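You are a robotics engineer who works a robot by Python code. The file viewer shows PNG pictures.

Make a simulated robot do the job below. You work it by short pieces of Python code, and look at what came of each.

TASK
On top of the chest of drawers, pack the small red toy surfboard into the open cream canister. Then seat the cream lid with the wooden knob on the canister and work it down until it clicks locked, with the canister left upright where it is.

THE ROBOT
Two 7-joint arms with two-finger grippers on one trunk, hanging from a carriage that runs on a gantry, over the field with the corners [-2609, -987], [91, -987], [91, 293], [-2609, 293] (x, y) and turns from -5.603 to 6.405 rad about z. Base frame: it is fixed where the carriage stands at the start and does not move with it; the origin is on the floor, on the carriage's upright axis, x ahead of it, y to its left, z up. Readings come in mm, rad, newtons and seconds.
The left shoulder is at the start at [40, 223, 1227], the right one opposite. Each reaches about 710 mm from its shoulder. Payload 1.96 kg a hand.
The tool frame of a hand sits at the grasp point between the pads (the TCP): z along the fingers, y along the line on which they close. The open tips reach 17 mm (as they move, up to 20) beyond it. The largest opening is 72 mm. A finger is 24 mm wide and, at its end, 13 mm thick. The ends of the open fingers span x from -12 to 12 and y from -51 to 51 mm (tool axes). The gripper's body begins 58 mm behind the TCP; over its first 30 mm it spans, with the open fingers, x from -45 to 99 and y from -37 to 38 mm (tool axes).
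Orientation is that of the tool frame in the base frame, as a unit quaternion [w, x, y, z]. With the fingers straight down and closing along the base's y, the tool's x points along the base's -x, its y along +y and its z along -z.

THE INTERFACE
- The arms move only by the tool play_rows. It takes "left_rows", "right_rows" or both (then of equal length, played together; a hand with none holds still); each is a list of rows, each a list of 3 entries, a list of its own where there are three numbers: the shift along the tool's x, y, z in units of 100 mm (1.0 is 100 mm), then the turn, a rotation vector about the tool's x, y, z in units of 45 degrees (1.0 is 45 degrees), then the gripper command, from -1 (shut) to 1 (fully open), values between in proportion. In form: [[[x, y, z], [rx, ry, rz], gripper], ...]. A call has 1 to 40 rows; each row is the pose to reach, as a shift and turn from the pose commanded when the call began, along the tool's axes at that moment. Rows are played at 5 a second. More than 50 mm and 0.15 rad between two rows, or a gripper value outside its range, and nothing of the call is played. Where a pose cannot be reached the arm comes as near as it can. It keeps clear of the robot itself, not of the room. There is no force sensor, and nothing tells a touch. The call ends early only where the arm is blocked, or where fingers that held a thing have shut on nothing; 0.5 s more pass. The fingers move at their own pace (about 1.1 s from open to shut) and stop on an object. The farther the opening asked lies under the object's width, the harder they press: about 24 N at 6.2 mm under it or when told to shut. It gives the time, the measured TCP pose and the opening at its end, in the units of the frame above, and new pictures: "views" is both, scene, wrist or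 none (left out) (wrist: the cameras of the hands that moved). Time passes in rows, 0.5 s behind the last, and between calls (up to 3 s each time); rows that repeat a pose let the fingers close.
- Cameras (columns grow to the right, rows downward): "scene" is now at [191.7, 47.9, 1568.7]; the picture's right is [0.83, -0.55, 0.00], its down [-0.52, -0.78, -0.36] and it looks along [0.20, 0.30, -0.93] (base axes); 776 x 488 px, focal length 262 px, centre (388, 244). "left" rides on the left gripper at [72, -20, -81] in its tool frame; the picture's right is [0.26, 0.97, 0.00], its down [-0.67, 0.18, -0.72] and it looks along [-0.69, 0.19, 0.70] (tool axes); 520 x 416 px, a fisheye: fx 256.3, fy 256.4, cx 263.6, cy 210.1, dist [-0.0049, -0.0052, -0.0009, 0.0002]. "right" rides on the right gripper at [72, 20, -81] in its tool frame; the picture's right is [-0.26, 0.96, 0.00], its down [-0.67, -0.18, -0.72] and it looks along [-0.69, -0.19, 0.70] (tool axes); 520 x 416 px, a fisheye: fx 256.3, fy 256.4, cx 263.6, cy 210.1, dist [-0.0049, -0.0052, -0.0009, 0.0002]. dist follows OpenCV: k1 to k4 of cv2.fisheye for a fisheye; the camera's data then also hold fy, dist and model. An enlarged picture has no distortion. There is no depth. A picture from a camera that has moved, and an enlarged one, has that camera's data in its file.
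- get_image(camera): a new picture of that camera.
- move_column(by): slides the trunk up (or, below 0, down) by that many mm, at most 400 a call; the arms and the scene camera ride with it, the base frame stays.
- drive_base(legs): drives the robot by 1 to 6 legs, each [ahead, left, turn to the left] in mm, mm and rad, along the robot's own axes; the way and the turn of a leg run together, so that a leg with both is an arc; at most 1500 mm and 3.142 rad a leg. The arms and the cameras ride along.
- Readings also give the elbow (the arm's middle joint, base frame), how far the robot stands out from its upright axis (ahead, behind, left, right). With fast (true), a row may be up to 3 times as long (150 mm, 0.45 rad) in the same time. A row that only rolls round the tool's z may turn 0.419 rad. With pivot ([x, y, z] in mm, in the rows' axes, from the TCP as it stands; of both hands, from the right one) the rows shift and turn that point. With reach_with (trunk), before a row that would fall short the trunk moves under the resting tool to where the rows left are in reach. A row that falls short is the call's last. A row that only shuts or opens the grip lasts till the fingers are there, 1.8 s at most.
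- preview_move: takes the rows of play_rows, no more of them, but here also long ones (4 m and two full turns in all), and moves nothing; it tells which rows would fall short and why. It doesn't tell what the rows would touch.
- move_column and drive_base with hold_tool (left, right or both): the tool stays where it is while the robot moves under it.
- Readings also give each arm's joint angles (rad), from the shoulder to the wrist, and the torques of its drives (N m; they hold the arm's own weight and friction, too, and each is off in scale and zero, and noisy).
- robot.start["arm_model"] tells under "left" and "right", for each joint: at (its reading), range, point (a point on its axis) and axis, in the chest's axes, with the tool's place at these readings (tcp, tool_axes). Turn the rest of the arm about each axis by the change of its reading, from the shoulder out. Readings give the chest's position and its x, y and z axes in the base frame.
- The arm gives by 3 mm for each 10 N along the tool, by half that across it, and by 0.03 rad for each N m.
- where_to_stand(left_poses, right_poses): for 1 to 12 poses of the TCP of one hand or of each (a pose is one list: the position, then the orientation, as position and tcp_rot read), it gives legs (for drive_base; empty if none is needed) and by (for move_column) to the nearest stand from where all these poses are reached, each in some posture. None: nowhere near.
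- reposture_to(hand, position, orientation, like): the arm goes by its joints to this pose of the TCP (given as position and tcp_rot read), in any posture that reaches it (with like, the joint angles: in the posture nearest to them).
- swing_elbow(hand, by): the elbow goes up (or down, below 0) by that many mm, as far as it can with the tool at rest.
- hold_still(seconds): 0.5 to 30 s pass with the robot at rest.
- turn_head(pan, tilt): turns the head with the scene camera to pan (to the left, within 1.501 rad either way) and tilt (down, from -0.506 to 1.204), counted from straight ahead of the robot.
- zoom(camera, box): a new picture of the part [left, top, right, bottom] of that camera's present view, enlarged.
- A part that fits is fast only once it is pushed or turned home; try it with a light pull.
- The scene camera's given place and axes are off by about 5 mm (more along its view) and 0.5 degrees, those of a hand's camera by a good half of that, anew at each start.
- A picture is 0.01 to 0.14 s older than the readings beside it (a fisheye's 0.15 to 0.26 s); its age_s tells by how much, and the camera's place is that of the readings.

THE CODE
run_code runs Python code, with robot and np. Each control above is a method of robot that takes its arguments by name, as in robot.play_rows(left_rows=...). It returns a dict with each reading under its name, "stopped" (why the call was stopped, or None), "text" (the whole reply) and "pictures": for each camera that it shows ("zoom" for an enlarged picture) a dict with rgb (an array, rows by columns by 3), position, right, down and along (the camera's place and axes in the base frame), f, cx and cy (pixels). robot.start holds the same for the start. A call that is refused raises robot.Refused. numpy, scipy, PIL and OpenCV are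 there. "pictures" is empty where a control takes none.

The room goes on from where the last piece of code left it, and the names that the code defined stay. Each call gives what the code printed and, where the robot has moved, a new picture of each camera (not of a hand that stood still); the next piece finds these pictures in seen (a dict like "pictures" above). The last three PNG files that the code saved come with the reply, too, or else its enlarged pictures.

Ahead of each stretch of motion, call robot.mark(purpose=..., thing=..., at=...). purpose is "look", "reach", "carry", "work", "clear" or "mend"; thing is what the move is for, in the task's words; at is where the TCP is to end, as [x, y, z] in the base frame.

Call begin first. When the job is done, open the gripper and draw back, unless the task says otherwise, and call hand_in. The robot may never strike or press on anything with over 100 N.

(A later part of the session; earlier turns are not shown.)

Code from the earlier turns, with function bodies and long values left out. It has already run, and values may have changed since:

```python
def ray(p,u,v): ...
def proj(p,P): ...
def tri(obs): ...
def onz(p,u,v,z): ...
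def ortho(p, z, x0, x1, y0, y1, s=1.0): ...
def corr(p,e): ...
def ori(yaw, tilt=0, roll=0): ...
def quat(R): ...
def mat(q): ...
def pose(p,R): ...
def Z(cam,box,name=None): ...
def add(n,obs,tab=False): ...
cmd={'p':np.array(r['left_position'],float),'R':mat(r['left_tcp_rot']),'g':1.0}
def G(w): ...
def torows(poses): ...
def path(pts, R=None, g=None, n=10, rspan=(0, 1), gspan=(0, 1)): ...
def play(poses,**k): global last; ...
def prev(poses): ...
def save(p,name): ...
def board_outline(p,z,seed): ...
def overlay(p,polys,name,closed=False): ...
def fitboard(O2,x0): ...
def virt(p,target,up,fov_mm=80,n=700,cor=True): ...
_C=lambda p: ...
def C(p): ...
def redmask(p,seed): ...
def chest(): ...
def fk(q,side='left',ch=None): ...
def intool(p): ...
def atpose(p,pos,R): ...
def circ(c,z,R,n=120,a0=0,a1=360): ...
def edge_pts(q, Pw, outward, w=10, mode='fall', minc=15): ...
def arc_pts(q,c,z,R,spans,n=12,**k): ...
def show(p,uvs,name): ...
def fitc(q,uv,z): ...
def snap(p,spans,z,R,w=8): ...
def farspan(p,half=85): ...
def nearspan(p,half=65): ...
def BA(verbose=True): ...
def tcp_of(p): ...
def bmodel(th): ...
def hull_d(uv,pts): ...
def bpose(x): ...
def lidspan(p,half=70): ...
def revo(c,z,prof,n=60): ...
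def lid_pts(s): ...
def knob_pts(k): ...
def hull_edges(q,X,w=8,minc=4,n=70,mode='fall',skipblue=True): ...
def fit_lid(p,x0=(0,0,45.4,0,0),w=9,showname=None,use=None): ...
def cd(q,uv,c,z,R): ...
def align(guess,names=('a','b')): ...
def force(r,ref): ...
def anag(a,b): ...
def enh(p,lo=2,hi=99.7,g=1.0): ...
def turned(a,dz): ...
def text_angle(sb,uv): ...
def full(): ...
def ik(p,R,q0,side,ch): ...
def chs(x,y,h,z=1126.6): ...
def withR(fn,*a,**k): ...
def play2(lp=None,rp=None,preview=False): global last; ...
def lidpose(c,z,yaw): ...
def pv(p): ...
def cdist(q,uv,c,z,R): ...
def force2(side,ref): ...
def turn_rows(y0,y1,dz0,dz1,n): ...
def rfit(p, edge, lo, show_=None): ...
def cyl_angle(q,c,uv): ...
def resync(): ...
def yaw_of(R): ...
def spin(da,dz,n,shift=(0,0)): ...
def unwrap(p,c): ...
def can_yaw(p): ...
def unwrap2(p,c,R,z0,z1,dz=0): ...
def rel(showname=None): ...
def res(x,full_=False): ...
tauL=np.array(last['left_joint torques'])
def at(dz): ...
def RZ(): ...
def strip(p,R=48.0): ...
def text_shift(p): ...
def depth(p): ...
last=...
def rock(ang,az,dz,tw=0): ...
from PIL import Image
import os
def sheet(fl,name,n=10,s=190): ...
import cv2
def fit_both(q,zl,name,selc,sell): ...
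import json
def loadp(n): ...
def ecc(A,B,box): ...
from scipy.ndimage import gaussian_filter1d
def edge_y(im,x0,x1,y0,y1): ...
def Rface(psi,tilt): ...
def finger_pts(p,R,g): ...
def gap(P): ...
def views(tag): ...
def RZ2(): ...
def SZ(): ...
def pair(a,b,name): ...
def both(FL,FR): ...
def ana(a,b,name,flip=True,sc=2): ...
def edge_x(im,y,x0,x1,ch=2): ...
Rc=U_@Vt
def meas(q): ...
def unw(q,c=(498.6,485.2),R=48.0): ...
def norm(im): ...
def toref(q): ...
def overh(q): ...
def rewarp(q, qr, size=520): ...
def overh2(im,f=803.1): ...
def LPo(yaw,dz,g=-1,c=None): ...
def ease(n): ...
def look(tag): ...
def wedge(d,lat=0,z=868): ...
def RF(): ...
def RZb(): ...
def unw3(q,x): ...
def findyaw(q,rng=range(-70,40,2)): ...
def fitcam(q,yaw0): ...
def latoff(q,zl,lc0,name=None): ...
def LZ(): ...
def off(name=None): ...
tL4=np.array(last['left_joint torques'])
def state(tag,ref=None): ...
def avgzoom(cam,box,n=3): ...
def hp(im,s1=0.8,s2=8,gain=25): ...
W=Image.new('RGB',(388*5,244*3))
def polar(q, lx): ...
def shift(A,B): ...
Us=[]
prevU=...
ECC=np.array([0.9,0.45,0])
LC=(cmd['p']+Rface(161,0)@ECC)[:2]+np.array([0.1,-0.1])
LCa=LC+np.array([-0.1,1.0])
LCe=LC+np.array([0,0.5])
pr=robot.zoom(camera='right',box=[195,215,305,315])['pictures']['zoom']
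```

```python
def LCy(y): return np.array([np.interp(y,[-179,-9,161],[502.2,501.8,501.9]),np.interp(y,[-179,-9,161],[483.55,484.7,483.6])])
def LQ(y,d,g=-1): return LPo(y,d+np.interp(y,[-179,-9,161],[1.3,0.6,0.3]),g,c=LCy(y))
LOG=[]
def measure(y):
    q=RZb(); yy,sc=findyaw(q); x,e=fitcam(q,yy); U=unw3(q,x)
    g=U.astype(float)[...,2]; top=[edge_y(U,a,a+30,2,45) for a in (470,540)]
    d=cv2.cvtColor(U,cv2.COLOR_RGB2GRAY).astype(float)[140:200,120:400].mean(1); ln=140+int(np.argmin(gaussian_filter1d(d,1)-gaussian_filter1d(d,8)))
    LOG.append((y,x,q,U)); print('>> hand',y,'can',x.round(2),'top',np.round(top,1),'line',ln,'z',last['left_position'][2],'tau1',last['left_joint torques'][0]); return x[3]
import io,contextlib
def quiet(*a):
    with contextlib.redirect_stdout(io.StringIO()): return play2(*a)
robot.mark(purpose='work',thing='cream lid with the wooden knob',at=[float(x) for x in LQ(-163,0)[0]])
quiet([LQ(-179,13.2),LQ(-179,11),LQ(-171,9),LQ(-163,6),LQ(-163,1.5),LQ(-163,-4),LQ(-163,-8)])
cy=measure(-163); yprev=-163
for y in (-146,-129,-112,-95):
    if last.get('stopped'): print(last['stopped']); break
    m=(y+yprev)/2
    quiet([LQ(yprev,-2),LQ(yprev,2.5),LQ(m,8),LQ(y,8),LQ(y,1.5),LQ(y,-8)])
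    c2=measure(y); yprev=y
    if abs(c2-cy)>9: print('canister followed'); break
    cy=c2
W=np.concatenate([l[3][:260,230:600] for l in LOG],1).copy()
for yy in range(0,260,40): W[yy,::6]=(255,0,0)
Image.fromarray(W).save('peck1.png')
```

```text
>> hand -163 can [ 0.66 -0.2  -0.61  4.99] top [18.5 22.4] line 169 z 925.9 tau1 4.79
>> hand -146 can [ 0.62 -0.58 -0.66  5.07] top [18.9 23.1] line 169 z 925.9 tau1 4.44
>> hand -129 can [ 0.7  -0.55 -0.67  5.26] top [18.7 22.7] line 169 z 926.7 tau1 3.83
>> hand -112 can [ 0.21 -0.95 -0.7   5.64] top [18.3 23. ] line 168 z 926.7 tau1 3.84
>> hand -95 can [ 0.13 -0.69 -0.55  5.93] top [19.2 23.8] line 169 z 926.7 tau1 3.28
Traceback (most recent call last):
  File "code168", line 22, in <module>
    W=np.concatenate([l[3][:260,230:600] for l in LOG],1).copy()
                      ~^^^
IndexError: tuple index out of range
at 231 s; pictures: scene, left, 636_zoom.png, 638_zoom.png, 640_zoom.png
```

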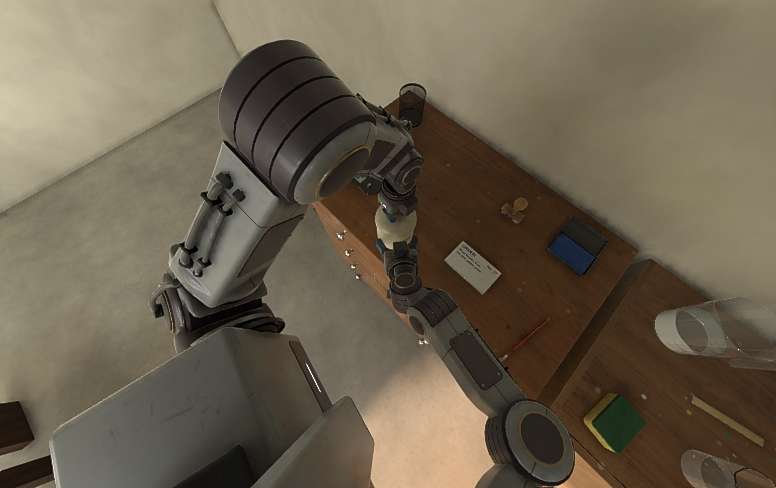

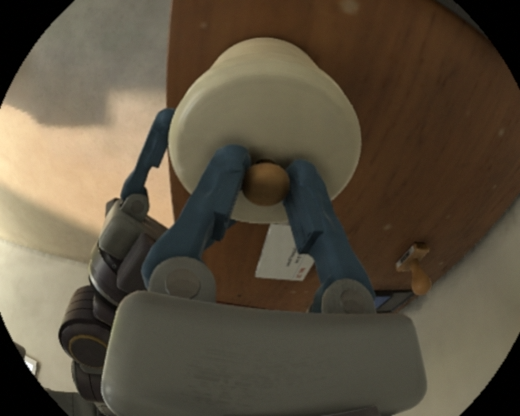

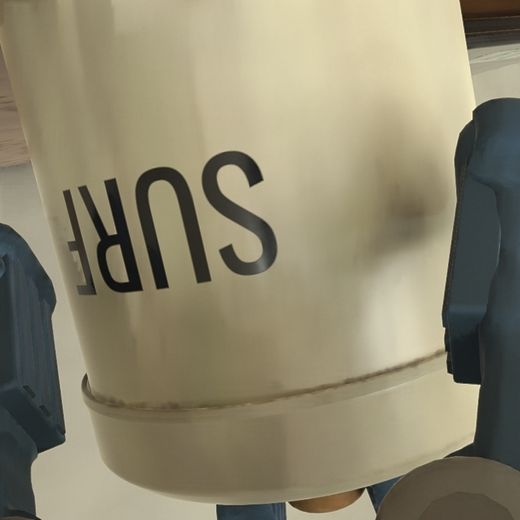

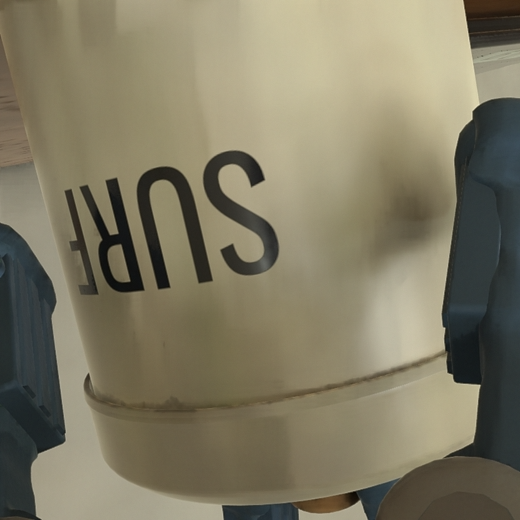

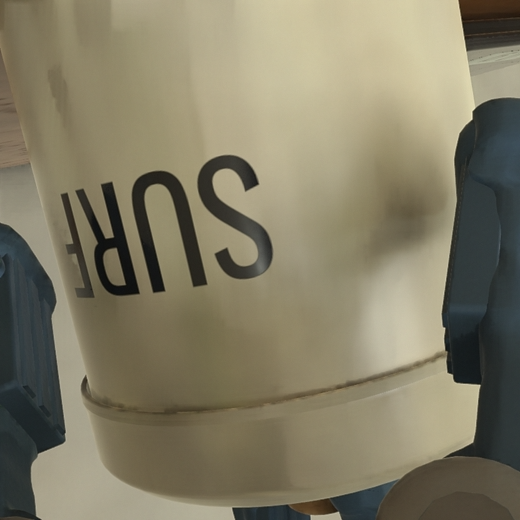

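```python
PK=[l for l in LOG if len(l)==4]; LOG=[l for l in LOG if len(l)!=4]
qref=PK[-1][2]; tP=np.array(last['left_joint torques'])
def rise(q):
    s=ecc(qref['rgb'],q['rgb'],(90,140,290,300))
    e=np.mean([edge_y(q['rgb'],a,a+20,480,519)-edge_y(qref['rgb'],a,a+20,480,519) for a in (165,185,205)])
    return round(float(s[1])/7.0,2),round(float(s[0])/7.0,2),round(float(e)/4.3,2)
robot.mark(purpose='work',thing='cream lid with the wooden knob',at=[float(x) for x in LQ(-95,2)[0]])
RS=[]
for rows in ([-5,-2.5,-1.2],[-0.6],[0],[0.5],[1.0],[1.5],[2.0],[2.5],[3.0]):
    quiet([LQ(-95,d) for d in rows])
    q=RZb(); ri=rise(q); F=force2('left',tP); RS.append((rows[-1],ri,F,q))
    print(rows[-1],'can z, can lat, lid top',ri,'F',F.round(1),'z',last['left_position'][2],'tau',last['left_joint torques'],'t',last['t'])
    if ri[2]-ri[0]>1.0 or ri[0]>1.0: break
```

```text
-1.2 can z, can lat, lid top (0.2, 0.07, 0.3) F [  4.5   1.2 -19.8] z 926.8 tau [8.83, -1.4, -1.05, -3.96, -0.17, 0.35, -0.02] t 231.9
-0.6 can z, can lat, lid top (0.08, 0.09, 0.03) F [  4.6   1.1 -20. ] z 926.8 tau [9.01, -0.98, -1.06, -3.94, -0.2, 0.44, -0.06] t 232.1
0 can z, can lat, lid top (-0.05, 0.06, -0.09) F [  7.9   0.2 -26.5] z 926.8 tau [10.55, -0.97, -1.74, -3.48, -0.24, 0.13, -0.13] t 232.5
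0.5 can z, can lat, lid top (-0.25, 0.5, 0.4) F [  8.3   0.4 -26.7] z 927.1 tau [10.51, -1.7, -1.5, -3.35, 0.16, 0.06, -0.04] t 233.1
1.0 can z, can lat, lid top (-0.13, 0.44, 0.7) F [  8.1   0.2 -27. ] z 927.1 tau [10.6, -1.4, -1.73, -3.57, -0.03, -0.09, -0.1] t 233.5
1.5 can z, can lat, lid top (-0.12, 0.45, 0.8) F [  8.7   0.5 -27.8] z 927.7 tau [10.74, -1.75, -1.63, -3.49, -0.04, -0.14, -0.07] t 234.0
2.0 can z, can lat, lid top (-0.12, 0.44, 1.69) F [  7.8   0.2 -26.2] z 927.9 tau [10.38, -1.46, -1.7, -3.6, -0.02, -0.06, -0.09] t 234.2
at 234 s; pictures: scene, 651_zoom.png, 653_zoom.png, 655_zoom.png
```

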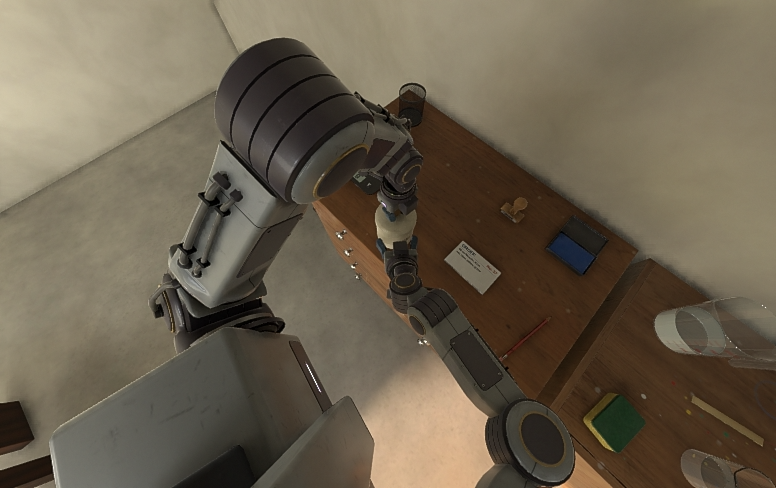

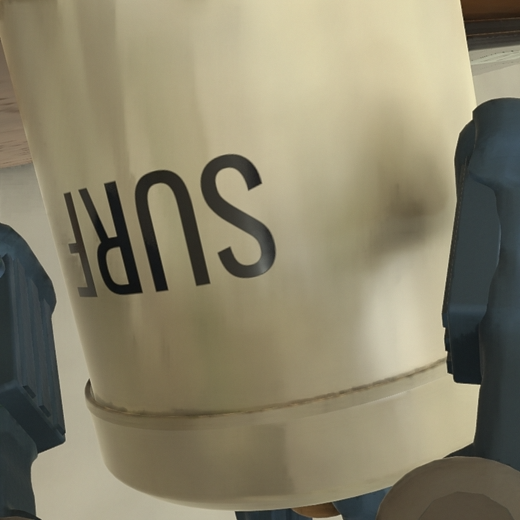

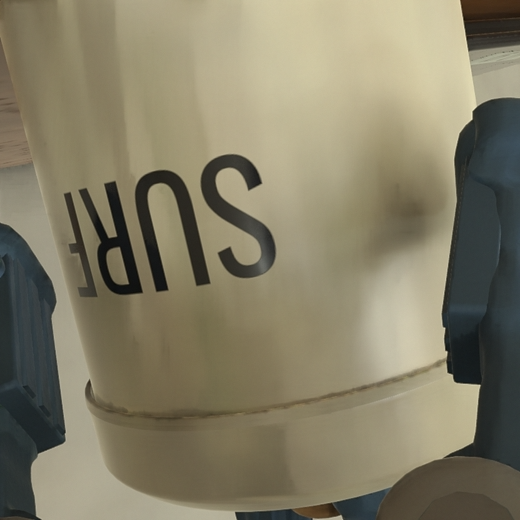

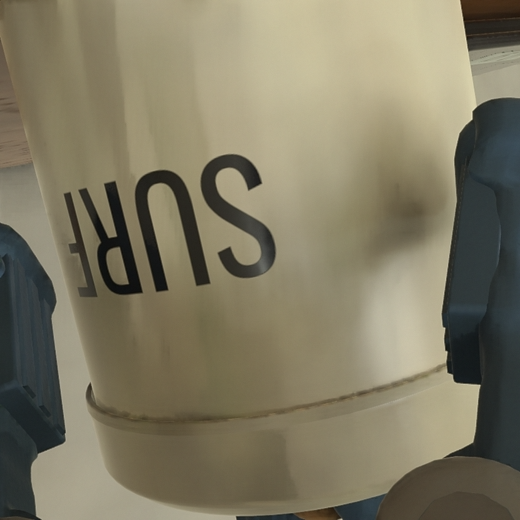

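```python
def measure(y):
    q=RZb(); yy,sc=findyaw(q,range(-70,70,2)); x,e=fitcam(q,yy); U=unw3(q,x)
    top=[edge_y(U,a,a+30,2,45) for a in (470,540)]
    PK.append((y,x,q,U)); print('>> hand',y,'can',x.round(2),round(sc,2),'top',np.round(top,1),'z',last['left_position'][2],'tau1',last['left_joint torques'][0]); return x[3]
robot.mark(purpose='work',thing='cream lid with the wooden knob',at=[float(x) for x in LQ(3,0)[0]])
quiet([LQ(-95,6)]+[LQ(-95+98*a,7) for a in ease(7)]+[LQ(3,1.5),LQ(3,-8)])
c2=measure(3); yprev=3
if abs(c2-cy)<12:
    cy=c2
    for y in (20,37,54,71,88,105):
        if last.get('stopped'): print(last['stopped']); break
        m=(y+yprev)/2
        quiet([LQ(yprev,1.5),LQ(m,7),LQ(y,7),LQ(y,1.5),LQ(y,-8)])
        c2=measure(y); yprev=y
        if abs(c2-cy)>9: print('canister followed'); break
        cy=c2
W=np.concatenate([l[3][:260,330:600] for l in PK[-7:]],1).copy()
for yy in range(0,260,40): W[yy,::6]=(255,0,0)
Image.fromarray(W).save('peck2.png')
```

```text
>> hand 3 can [ 0.76  0.72 -0.26  8.67] 0.85 top [18.9 23.8] z 925.5 tau1 3.47
>> hand 20 can [ 0.92  0.42 -0.37  9.25] 0.8 top [19.3 23.6] z 925.5 tau1 2.76
>> hand 37 can [ 0.62  2.01 -0.46 10.83] 0.68 top [19.7 24.5] z 925.8 tau1 3.71
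>> hand 54 can [ 0.77 -0.61 -1.64 12.73] 0.58 top [18.9 24.4] z 926.6 tau1 3.7
>> hand 71 can [ 0.83  1.75 -1.04 16.26] 0.63 top [20.4 27.5] z 926.6 tau1 3.94
>> hand 88 can [-0.56  1.16 -1.27 17.27] 0.46 top [20.7 27. ] z 926.6 tau1 3.34
>> hand 105 can [ 1.36  0.69 -0.54 19.  ] 0.66 top [20.7 27. ] z 925.6 tau1 4.34
at 245 s; pictures: scene, left, peck2.png
```

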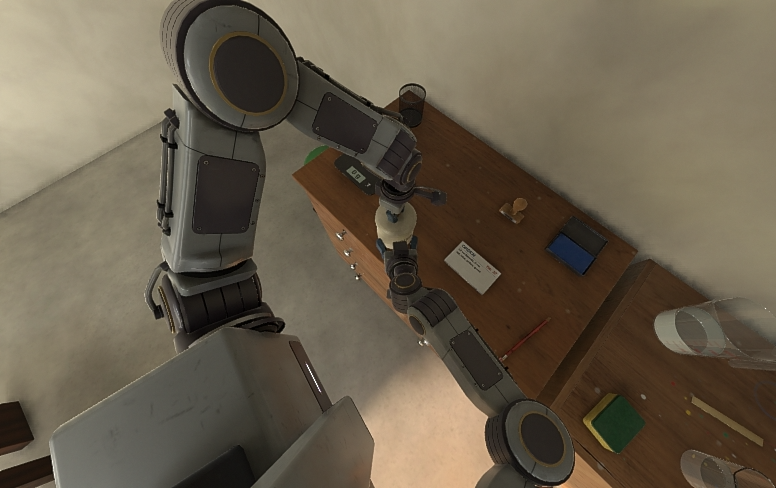

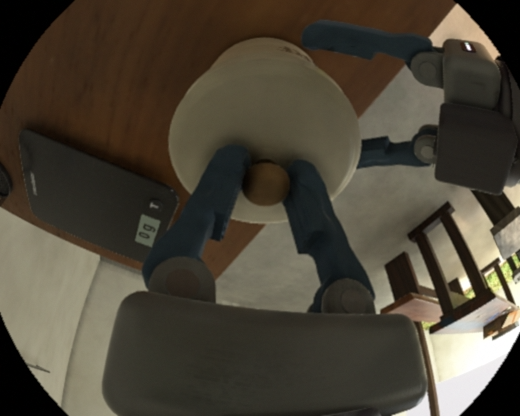

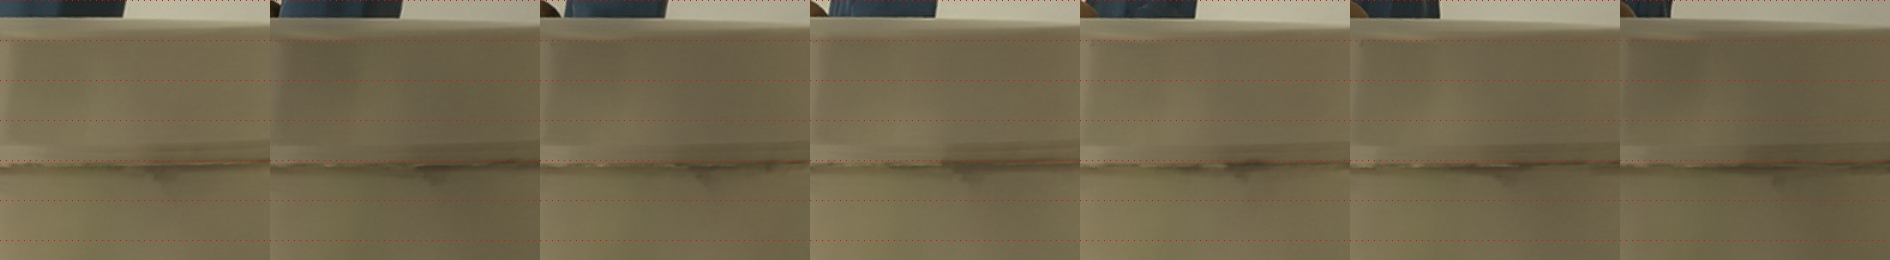

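```python
robot.mark(purpose='mend',thing='open cream canister',at=[float(x) for x in LQ(91,0)[0]])
qa=LZ()
r=play2([LQ(102,-9),LQ(98,-9.5),LQ(94,-9.5),LQ(91,-9),LQ(91,-4),LQ(91,0),LQ(91,2),LQ(91,4),LQ(91,4)]); print(last.get('stopped'))
p17,lx=state('e',tL4); qb=LZ()
print('slip',shift(polar(qa,lx),polar(qb,lx)),'total',shift(polar(loadp(236),(-0.8,0.4,44.5)),polar(qb,lx)))
```

```text
left cmd [502.293 484.961 930.224] meas [502.5, 485.1, 928.7] fk [501.755 485.624 928.439] rot err [-0.163 -0.049  0.458] w 16.2
  q [2.546, 0.283, 0.037, 1.988, 0.295, -0.527, 1.504] tau [10.41, -2.75, 1.66, -3.79, 0.03, -0.12, -0.11] elbow [337.5, 530.8, 1315.5]
right cmd [466.847 441.868 859.   ] meas [465.9, 442.6, 859.1] fk [466.164 442.549 858.479] rot err [-0.024 -0.009  0.287] w 71.4
  q [1.285, -0.182, 1.325, 1.419, 0.34, 0.579, -1.471] tau [10.15, -2.47, 6.34, 1.35, -1.52, 0.06, 0.03] elbow [330.9, 80.1, 1049.1]
view 122 t 247.0 chest [83.9, 280.8, 1124.2]
None
F [-0.613 -1.363  0.112] [-0.871 -1.292  1.263]
can yaw 14 0.81 [ 2.04 -0.71 -0.08 10.99] 0.371
[502.8 485.1 928.3] dir  197 lateral  0.15 along -0.08 res 0.51 0.31 can [503.1 483.3]
lid base centre in tool [ 0.843  0.666 44.042] tilt deg [-0.025 -0.357] rms px 0.18543191258336833 47 13
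slip (0.0, np.float64(0.66)) total (-40.5, np.float64(0.38))
at 247 s; pictures: scene, left, st_e.png
```

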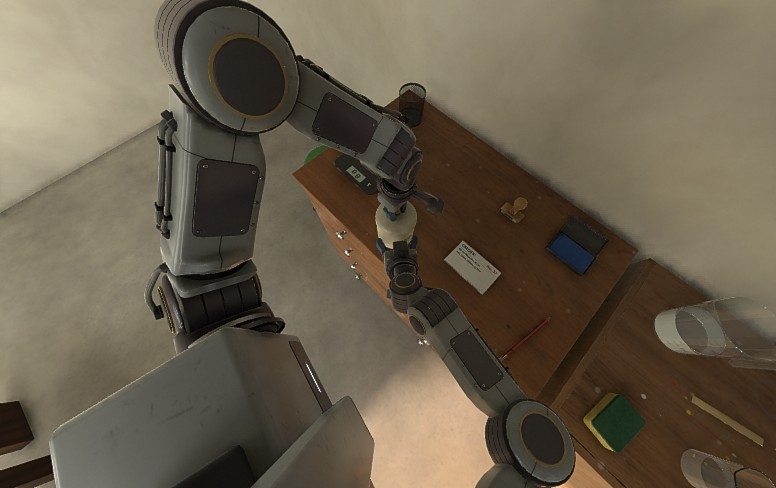

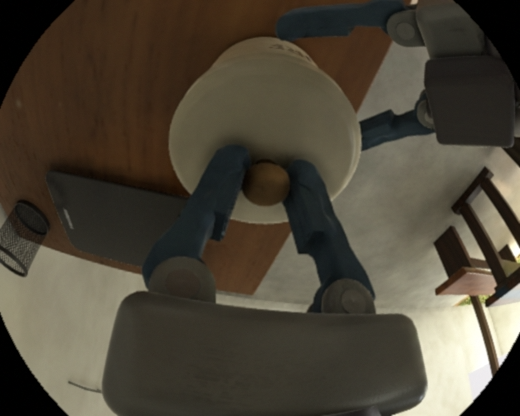

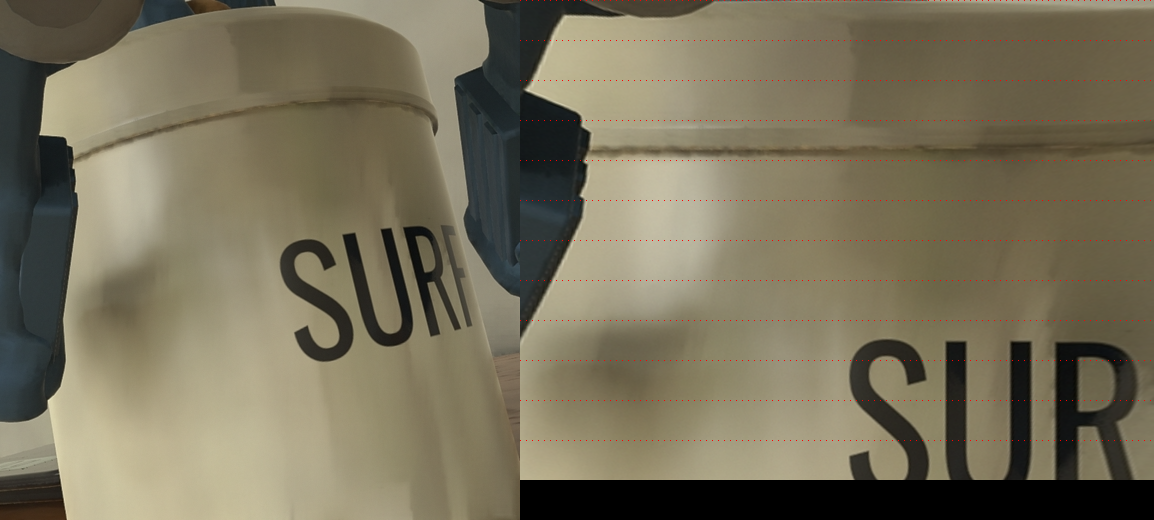

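```python
YF=-36
lp=[LQ(91,9),LQ(91,16)]
n=17; s=ease(n); print(np.diff(np.r_[0,s]).max()*127)
t_=(np.arange(n)+1)/n
dz=17+52*np.sin(np.pi*t_**0.85)**1.3
lp+=[LQ(91+(YF-91)*a,d) for a,d in zip(s,dz)]+[LQ(YF,17)]
print(dz.round(1))
robot.mark(purpose='mend',thing='cream lid with the wooden knob',at=[float(x) for x in lp[-1][0]])
r=play2(lp); print(last.get('stopped'))
p18,lx=state('f',tauL); tL6=np.array(last['left_joint torques'])
psn=robot.zoom(camera='scene',box=[355,195,435,262])['pictures']['zoom']
pr=robot.zoom(camera='right',box=[195,215,305,315])['pictures']['zoom']
Image.fromarray(pr['rgb'][::-1,::-1]).resize((1040,1040),Image.LANCZOS).save('rz5.png'); Image.fromarray(psn['rgb']).save('sz5.png')
```

```text
8.46666666666668
[26.9 37.4 47.2 55.6 62.1 66.5 68.7 68.8 66.8 62.9 57.5 51.  43.6 35.9
 28.4 21.7 17. ]
left cmd [502.327 483.624 943.511] meas [502.9, 484.1, 944.6] fk [502.479 485.369 943.858] rot err [ 0.202 -0.103  0.253] w 16.8
  q [2.571, 0.023, -0.216, 1.993, -0.115, -0.581, -0.562] tau [10.4, -2.2, -0.43, -3.6, 0.07, 0.0, -0.11] elbow [330.6, 471.6, 1330.4]
right cmd [466.847 441.868 859.   ] meas [465.8, 442.7, 858.8] fk [465.677 442.886 858.134] rot err [0.025 0.126 0.358] w 71.4
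  q [1.283, -0.182, 1.325, 1.419, 0.339, 0.579, -1.471] tau [10.59, -2.2, 6.52, 1.45, -1.47, 0.06, 0.03] elbow [330.9, 80.1, 1049.1]
view 123 t 251.3 chest [83.9, 280.9, 1124.3]
None
F [ 1.191 -0.283 -3.465] [ 0.051  0.601 -0.355]
can yaw 14 0.79 [ 1.77 -0.62 -0.02 11.09] 0.373
[504.  485.9 942.6] dir   70 lateral  0.97 along -0.40 res 0.65 0.20 can [502.4 486. ]
lid base centre in tool [ 0.82   0.65  44.062] tilt deg [-0.028 -0.314] rms px 0.18358958385897495 48 10
at 251 s; pictures: scene, left, st_f.png, rz5.png, sz5.png
```

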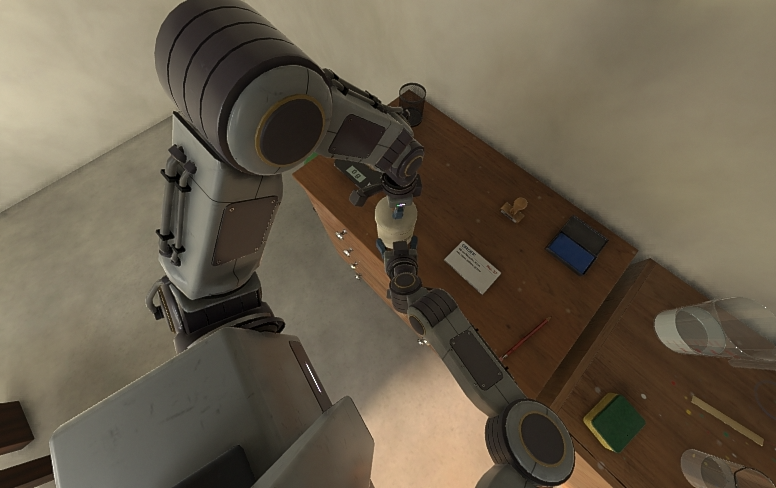

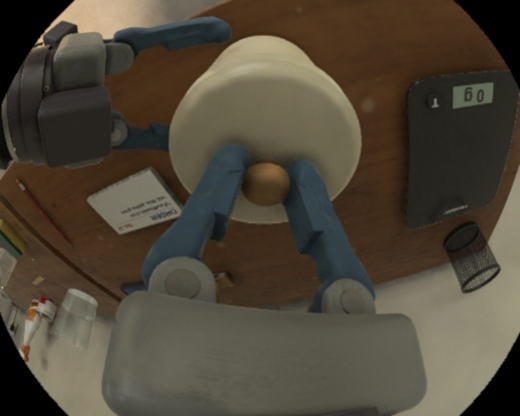

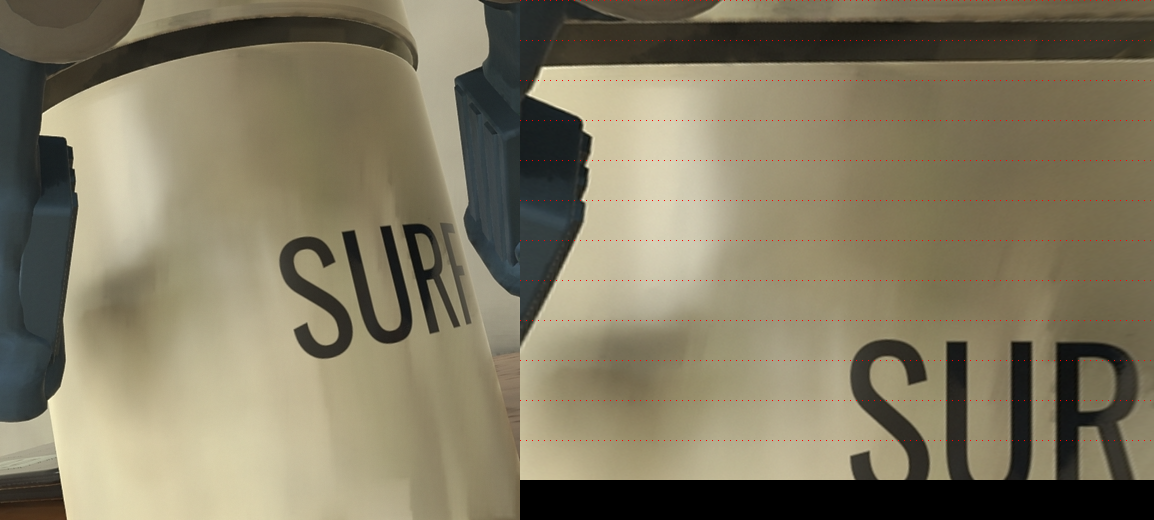

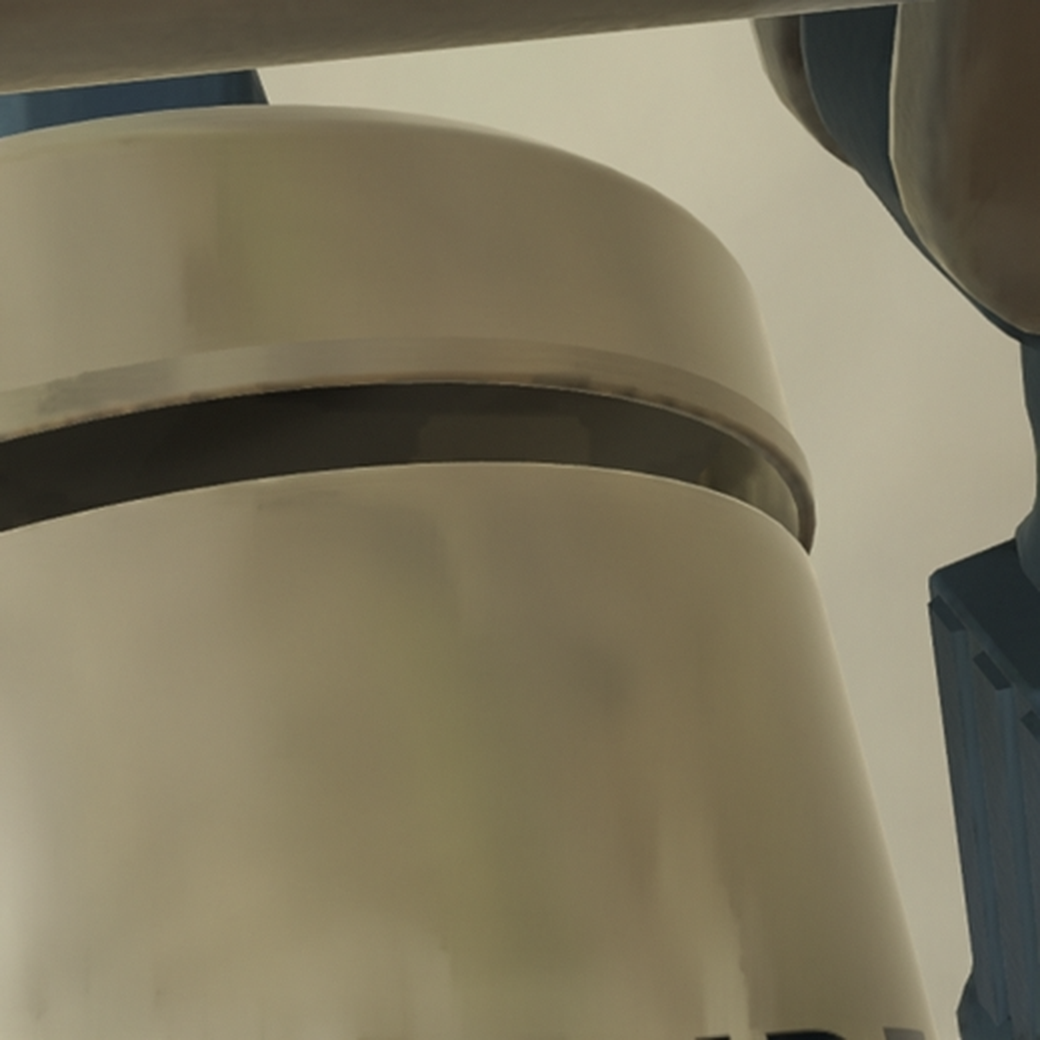

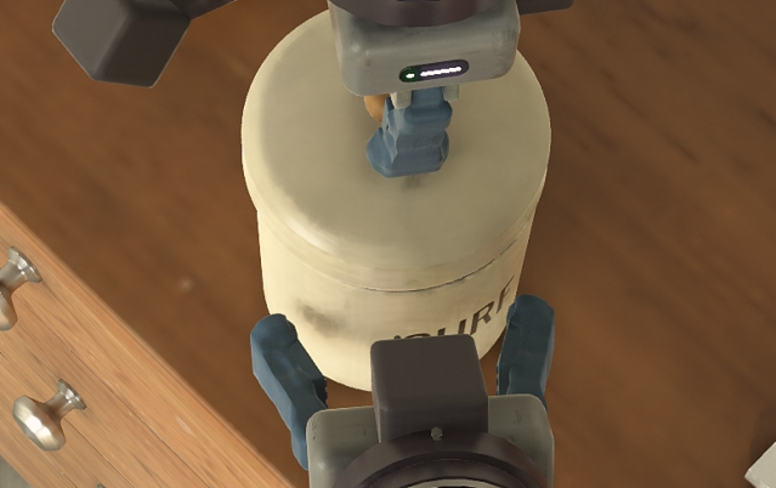

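```python
def unws(q,c):
    az=np.radians(np.arange(170,300,0.2)); z=np.arange(875,825,-0.2)
    A,Zz=np.meshgrid(az,z); P=np.stack([c[0]+48*np.cos(A),c[1]+48*np.sin(A),Zz],-1).reshape(-1,3)
    uv=proj(q,P).reshape(len(z),len(az),2).astype(np.float32); return cv2.remap(q['rgb'],uv[...,0],uv[...,1],cv2.INTER_CUBIC)
ns=(217,247,252,257,266,275,291,296,302,311,316,321,326)
qq=loadp(247); ims=[]
for n in ns:
    q=dict(qq); q['rgb']=loadp(n)['rgb']; U=unws(q,(500,486))[40:200].copy(); U[:,::50]=(255,0,0)
    cv2.putText(U,str(n),(600,20),0,0.6,(0,0,255),2); ims.append(U)
ims.append(ims[0]*0)
Image.fromarray(np.concatenate([np.concatenate(ims[:7],0),np.concatenate(ims[7:],0)],1)).save('old_unw.png')
```

```text
at 251 s; pictures: old_unw.png
```

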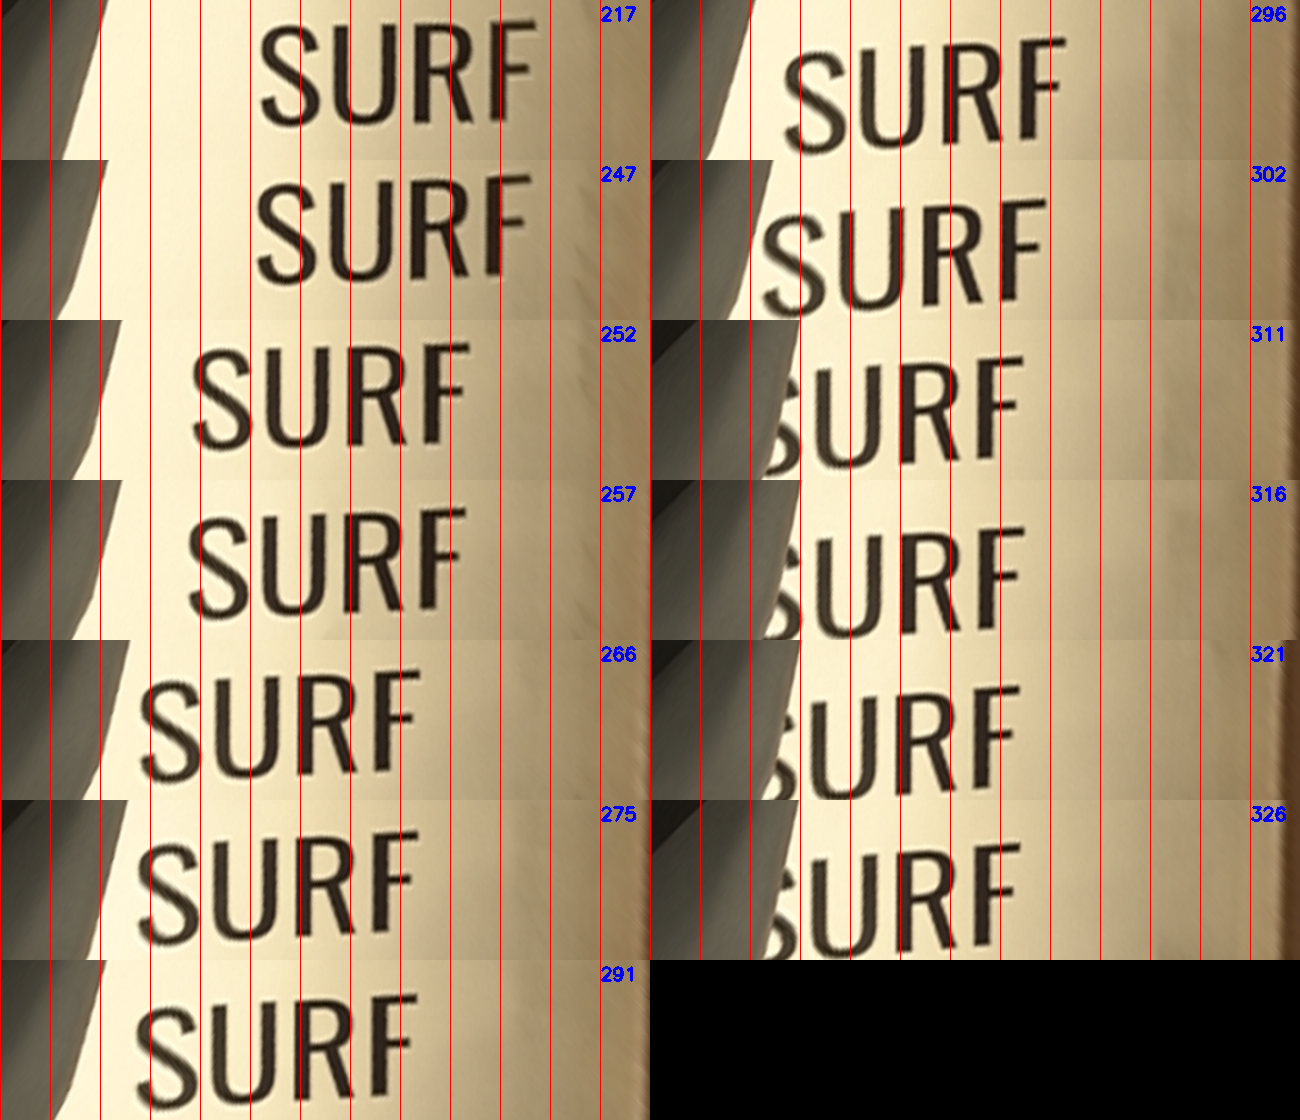

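```python
DC=np.array([0.0,-1.0])
def LQ(y,d,g=-1): return LPo(y,d+np.interp(y,[-179,-9,161],[1.3,0.6,0.3]),g,c=LCy(y)+DC)
robot.mark(purpose='carry',thing='cream lid with the wooden knob',at=[float(x) for x in LQ(YF,0)[0]])
r=play2([LQ(YF,d) for d in (15.5,14,12.5,11,9,6,3,1,-1,-4,-7.5,-7.5)]); print(last.get('stopped'))
pA,lx=state('g',tL6); qA=LZ()
if abs(last['left_position'][2]-926)<1.6:
    robot.mark(purpose='work',thing='cream lid with the wooden knob',at=[float(x) for x in LQ(YF-14,0)[0]])
    r=play2([LQ(YF-0.8*(i+1),-7.5) for i in range(15)]+[LQ(YF-12,-7.5)]*3); print(last.get('stopped'))
    pB,lx=state('h',tL6); qB=LZ(); print('slip',shift(polar(qA,lx),polar(qB,lx)))
    ana(pA,pB,'an12.png')
```

```text
left cmd [502.327 482.624 919.011] meas [503.5, 482.9, 926.0] fk [502.502 483.164 926.631] rot err [0.128 0.042 0.615] w 16.8
  q [2.512, 0.028, -0.206, 1.988, -0.113, -0.531, -0.555] tau [4.59, -1.04, 0.15, -1.47, 0.13, 0.79, -0.04] elbow [339.5, 467.3, 1318.6]
right cmd [466.847 441.868 859.   ] meas [467.3, 442.9, 858.0] fk [466.485 442.189 858.921] rot err [-0.024 -0.009  0.287] w 71.4
  q [1.281, -0.182, 1.323, 1.417, 0.337, 0.578, -1.473] tau [10.29, -2.68, 6.19, 1.25, -1.53, 0.07, 0.04] elbow [330.9, 80.1, 1049.1]
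view 124 t 253.8 chest [84.6, 280.3, 1126.0]
None
F [-3.018  0.274 19.732] [-1.448 -2.169  1.751]
can yaw 12 0.55 [ 0.62 -0.43 -1.87 11.05] 0.372
[504.3 483.5 923.2] dir   70 lateral  0.22 along  0.12 res 0.62 0.10 can [502.3 484.4]
lid base centre in tool [ 0.789  0.674 44.113] tilt deg [-0.049 -0.323] rms px 0.20301730939721097 47 12
left cmd [502.16  482.466 919.061] meas [503.7, 482.8, 926.0] fk [503.172 482.71  926.893] rot err [0.123 0.02  0.203] w 16.5
  q [2.508, 0.003, -0.23, 1.988, -0.154, -0.527, -0.75] tau [3.49, -1.22, 0.15, -1.68, -0.13, 0.8, -0.18] elbow [340.5, 464.4, 1319.9]
right cmd [466.847 441.868 859.   ] meas [467.5, 443.1, 858.2] fk [467.172 441.888 858.975] rot err [0.025 0.126 0.358] w 71.4
  q [1.283, -0.182, 1.323, 1.417, 0.339, 0.579, -1.471] tau [10.7, -2.28, 6.53, 1.27, -1.45, 0.06, 0.04] elbow [330.9, 80.1, 1049.1]
view 125 t 257.5 chest [84.7, 280.4, 1125.7]
None
F [-4.726  0.208 23.574] [-0.675 -0.177  0.037]
can yaw 12 0.55 [ 0.52 -0.77 -1.87 10.55] 0.359
[504.9 484.2 924.8] dir   58 lateral  0.09 along -0.35 res 0.58 0.20 can [503.9 485.4]
lid base centre in tool [ 0.83   0.652 44.098] tilt deg [ 0.002 -0.217] rms px 0.18584254893187335 48 10
slip (0.5, np.float64(0.47))
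at 258 s; pictures: scene, left, st_g.png, st_h.png, an12.png
```

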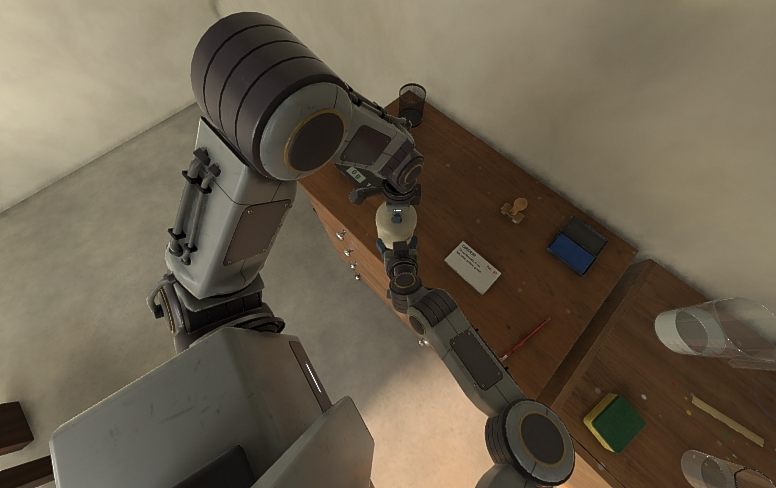

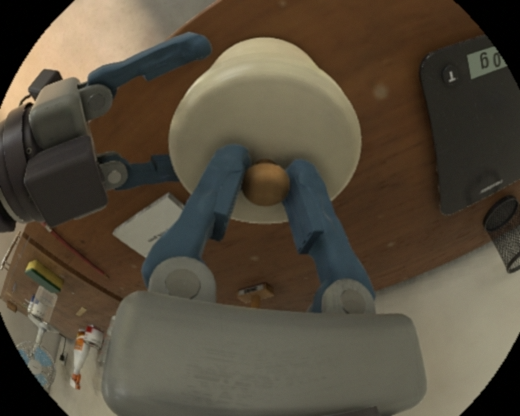

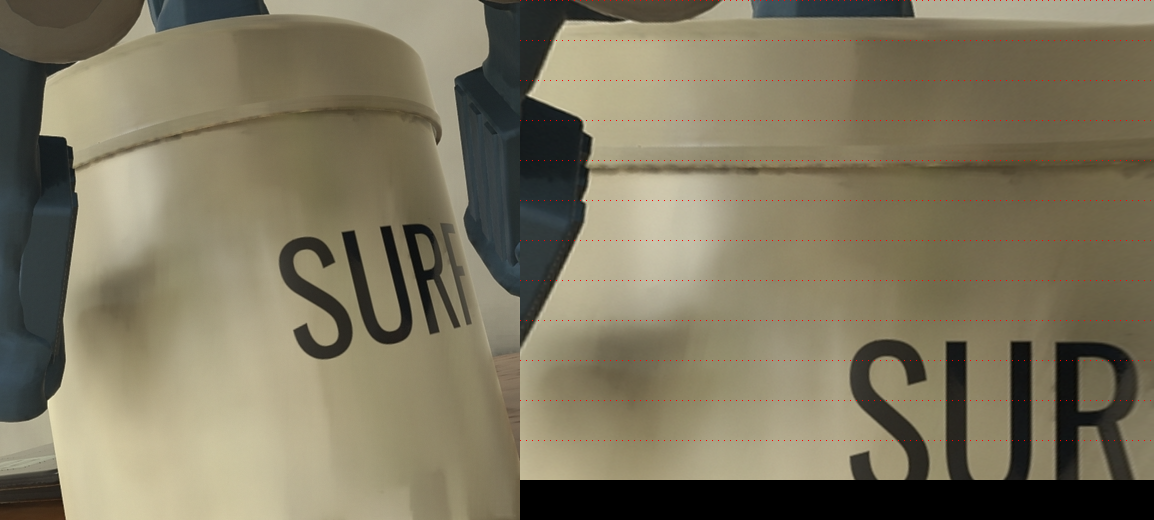

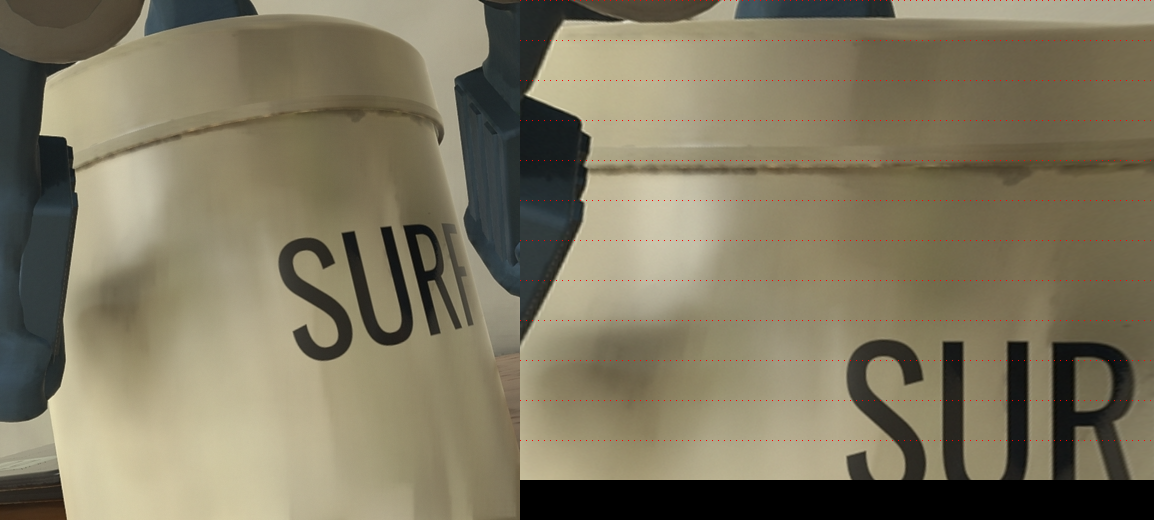

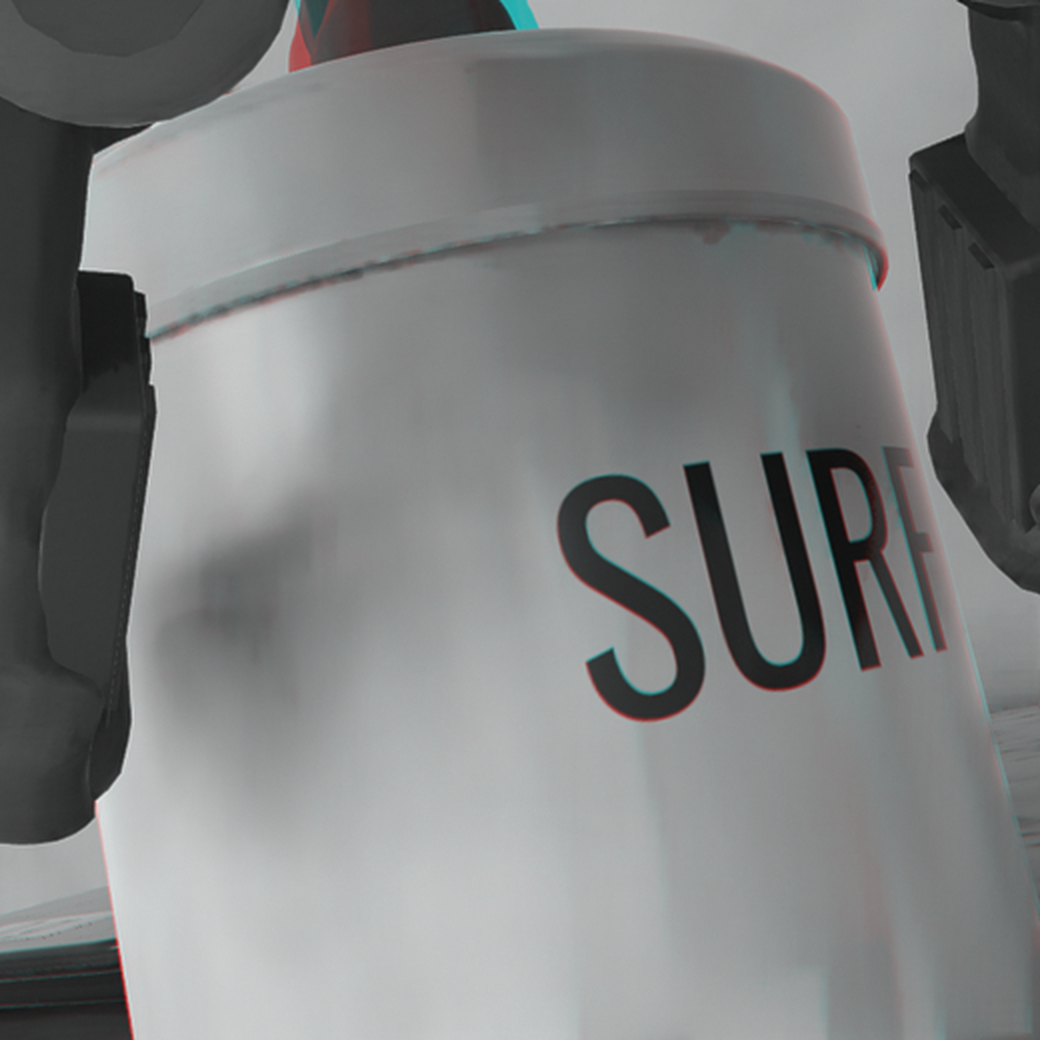

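```python
TURN=[]
def prog(y):
    q=RZb(); yy,sc=findyaw(q,range(-70,70,2)); x,e=fitcam(q,yy); U=unw3(q,x)
    top=[edge_y(U,a,a+30,2,70) for a in (470,540)]
    d=cv2.cvtColor(U,cv2.COLOR_RGB2GRAY).astype(float)[140:230,120:400].mean(1); d=gaussian_filter1d(d,1)-gaussian_filter1d(d,8); j=int(np.argmin(d[1:-1]))+1
    ln=140+j+0.5*(d[j-1]-d[j+1])/(d[j-1]-2*d[j]+d[j+1])
    ql=LZ(); sl=shift(polar(TURN[-1][4] if TURN else qB,lx),polar(ql,lx))
    TURN.append((y,x,q,U,ql))
    Rm=mat(last['left_tcp_rot'])
    print('>> hand',y,'meas',round(float(np.degrees(np.arctan2(-Rm[1,0],-Rm[0,0]))),2),'can',x.round(2),'top',np.round(top,1),'line',round(ln,1),'slip',sl,'z',last['left_position'],'tau1,7',last['left_joint torques'][0],last['left_joint torques'][6],'t',last['t']); return x[3]
prog(-48)
robot.mark(purpose='work',thing='cream lid with the wooden knob',at=[float(x) for x in LQ(-100,0)[0]])
quiet([LQ(-48-1.3*(i+1),-8.5) for i in range(40)]); print(last.get('stopped'))
prog(-100); ana(TURN[0][2],TURN[-1][2],'an13.png')
```

```text
>> hand -48 meas -47.8 can [ 0.52 -0.77 -1.87 10.55] top [19.9 26.5] line 169.1 slip (0.0, np.float64(0.9)) z [503.7, 482.8, 926.0] tau1,7 3.49 -0.18 t 257.5
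None
>> hand -100 meas -98.92 can [ 2.69 -0.3  -0.68  1.19] top [17.8 21.8] line 169.0 slip (0.0, np.float64(0.54)) z [503.5, 483.9, 926.4] tau1,7 2.99 -0.4 t 265.9
at 266 s; pictures: scene, left, an13.png
```

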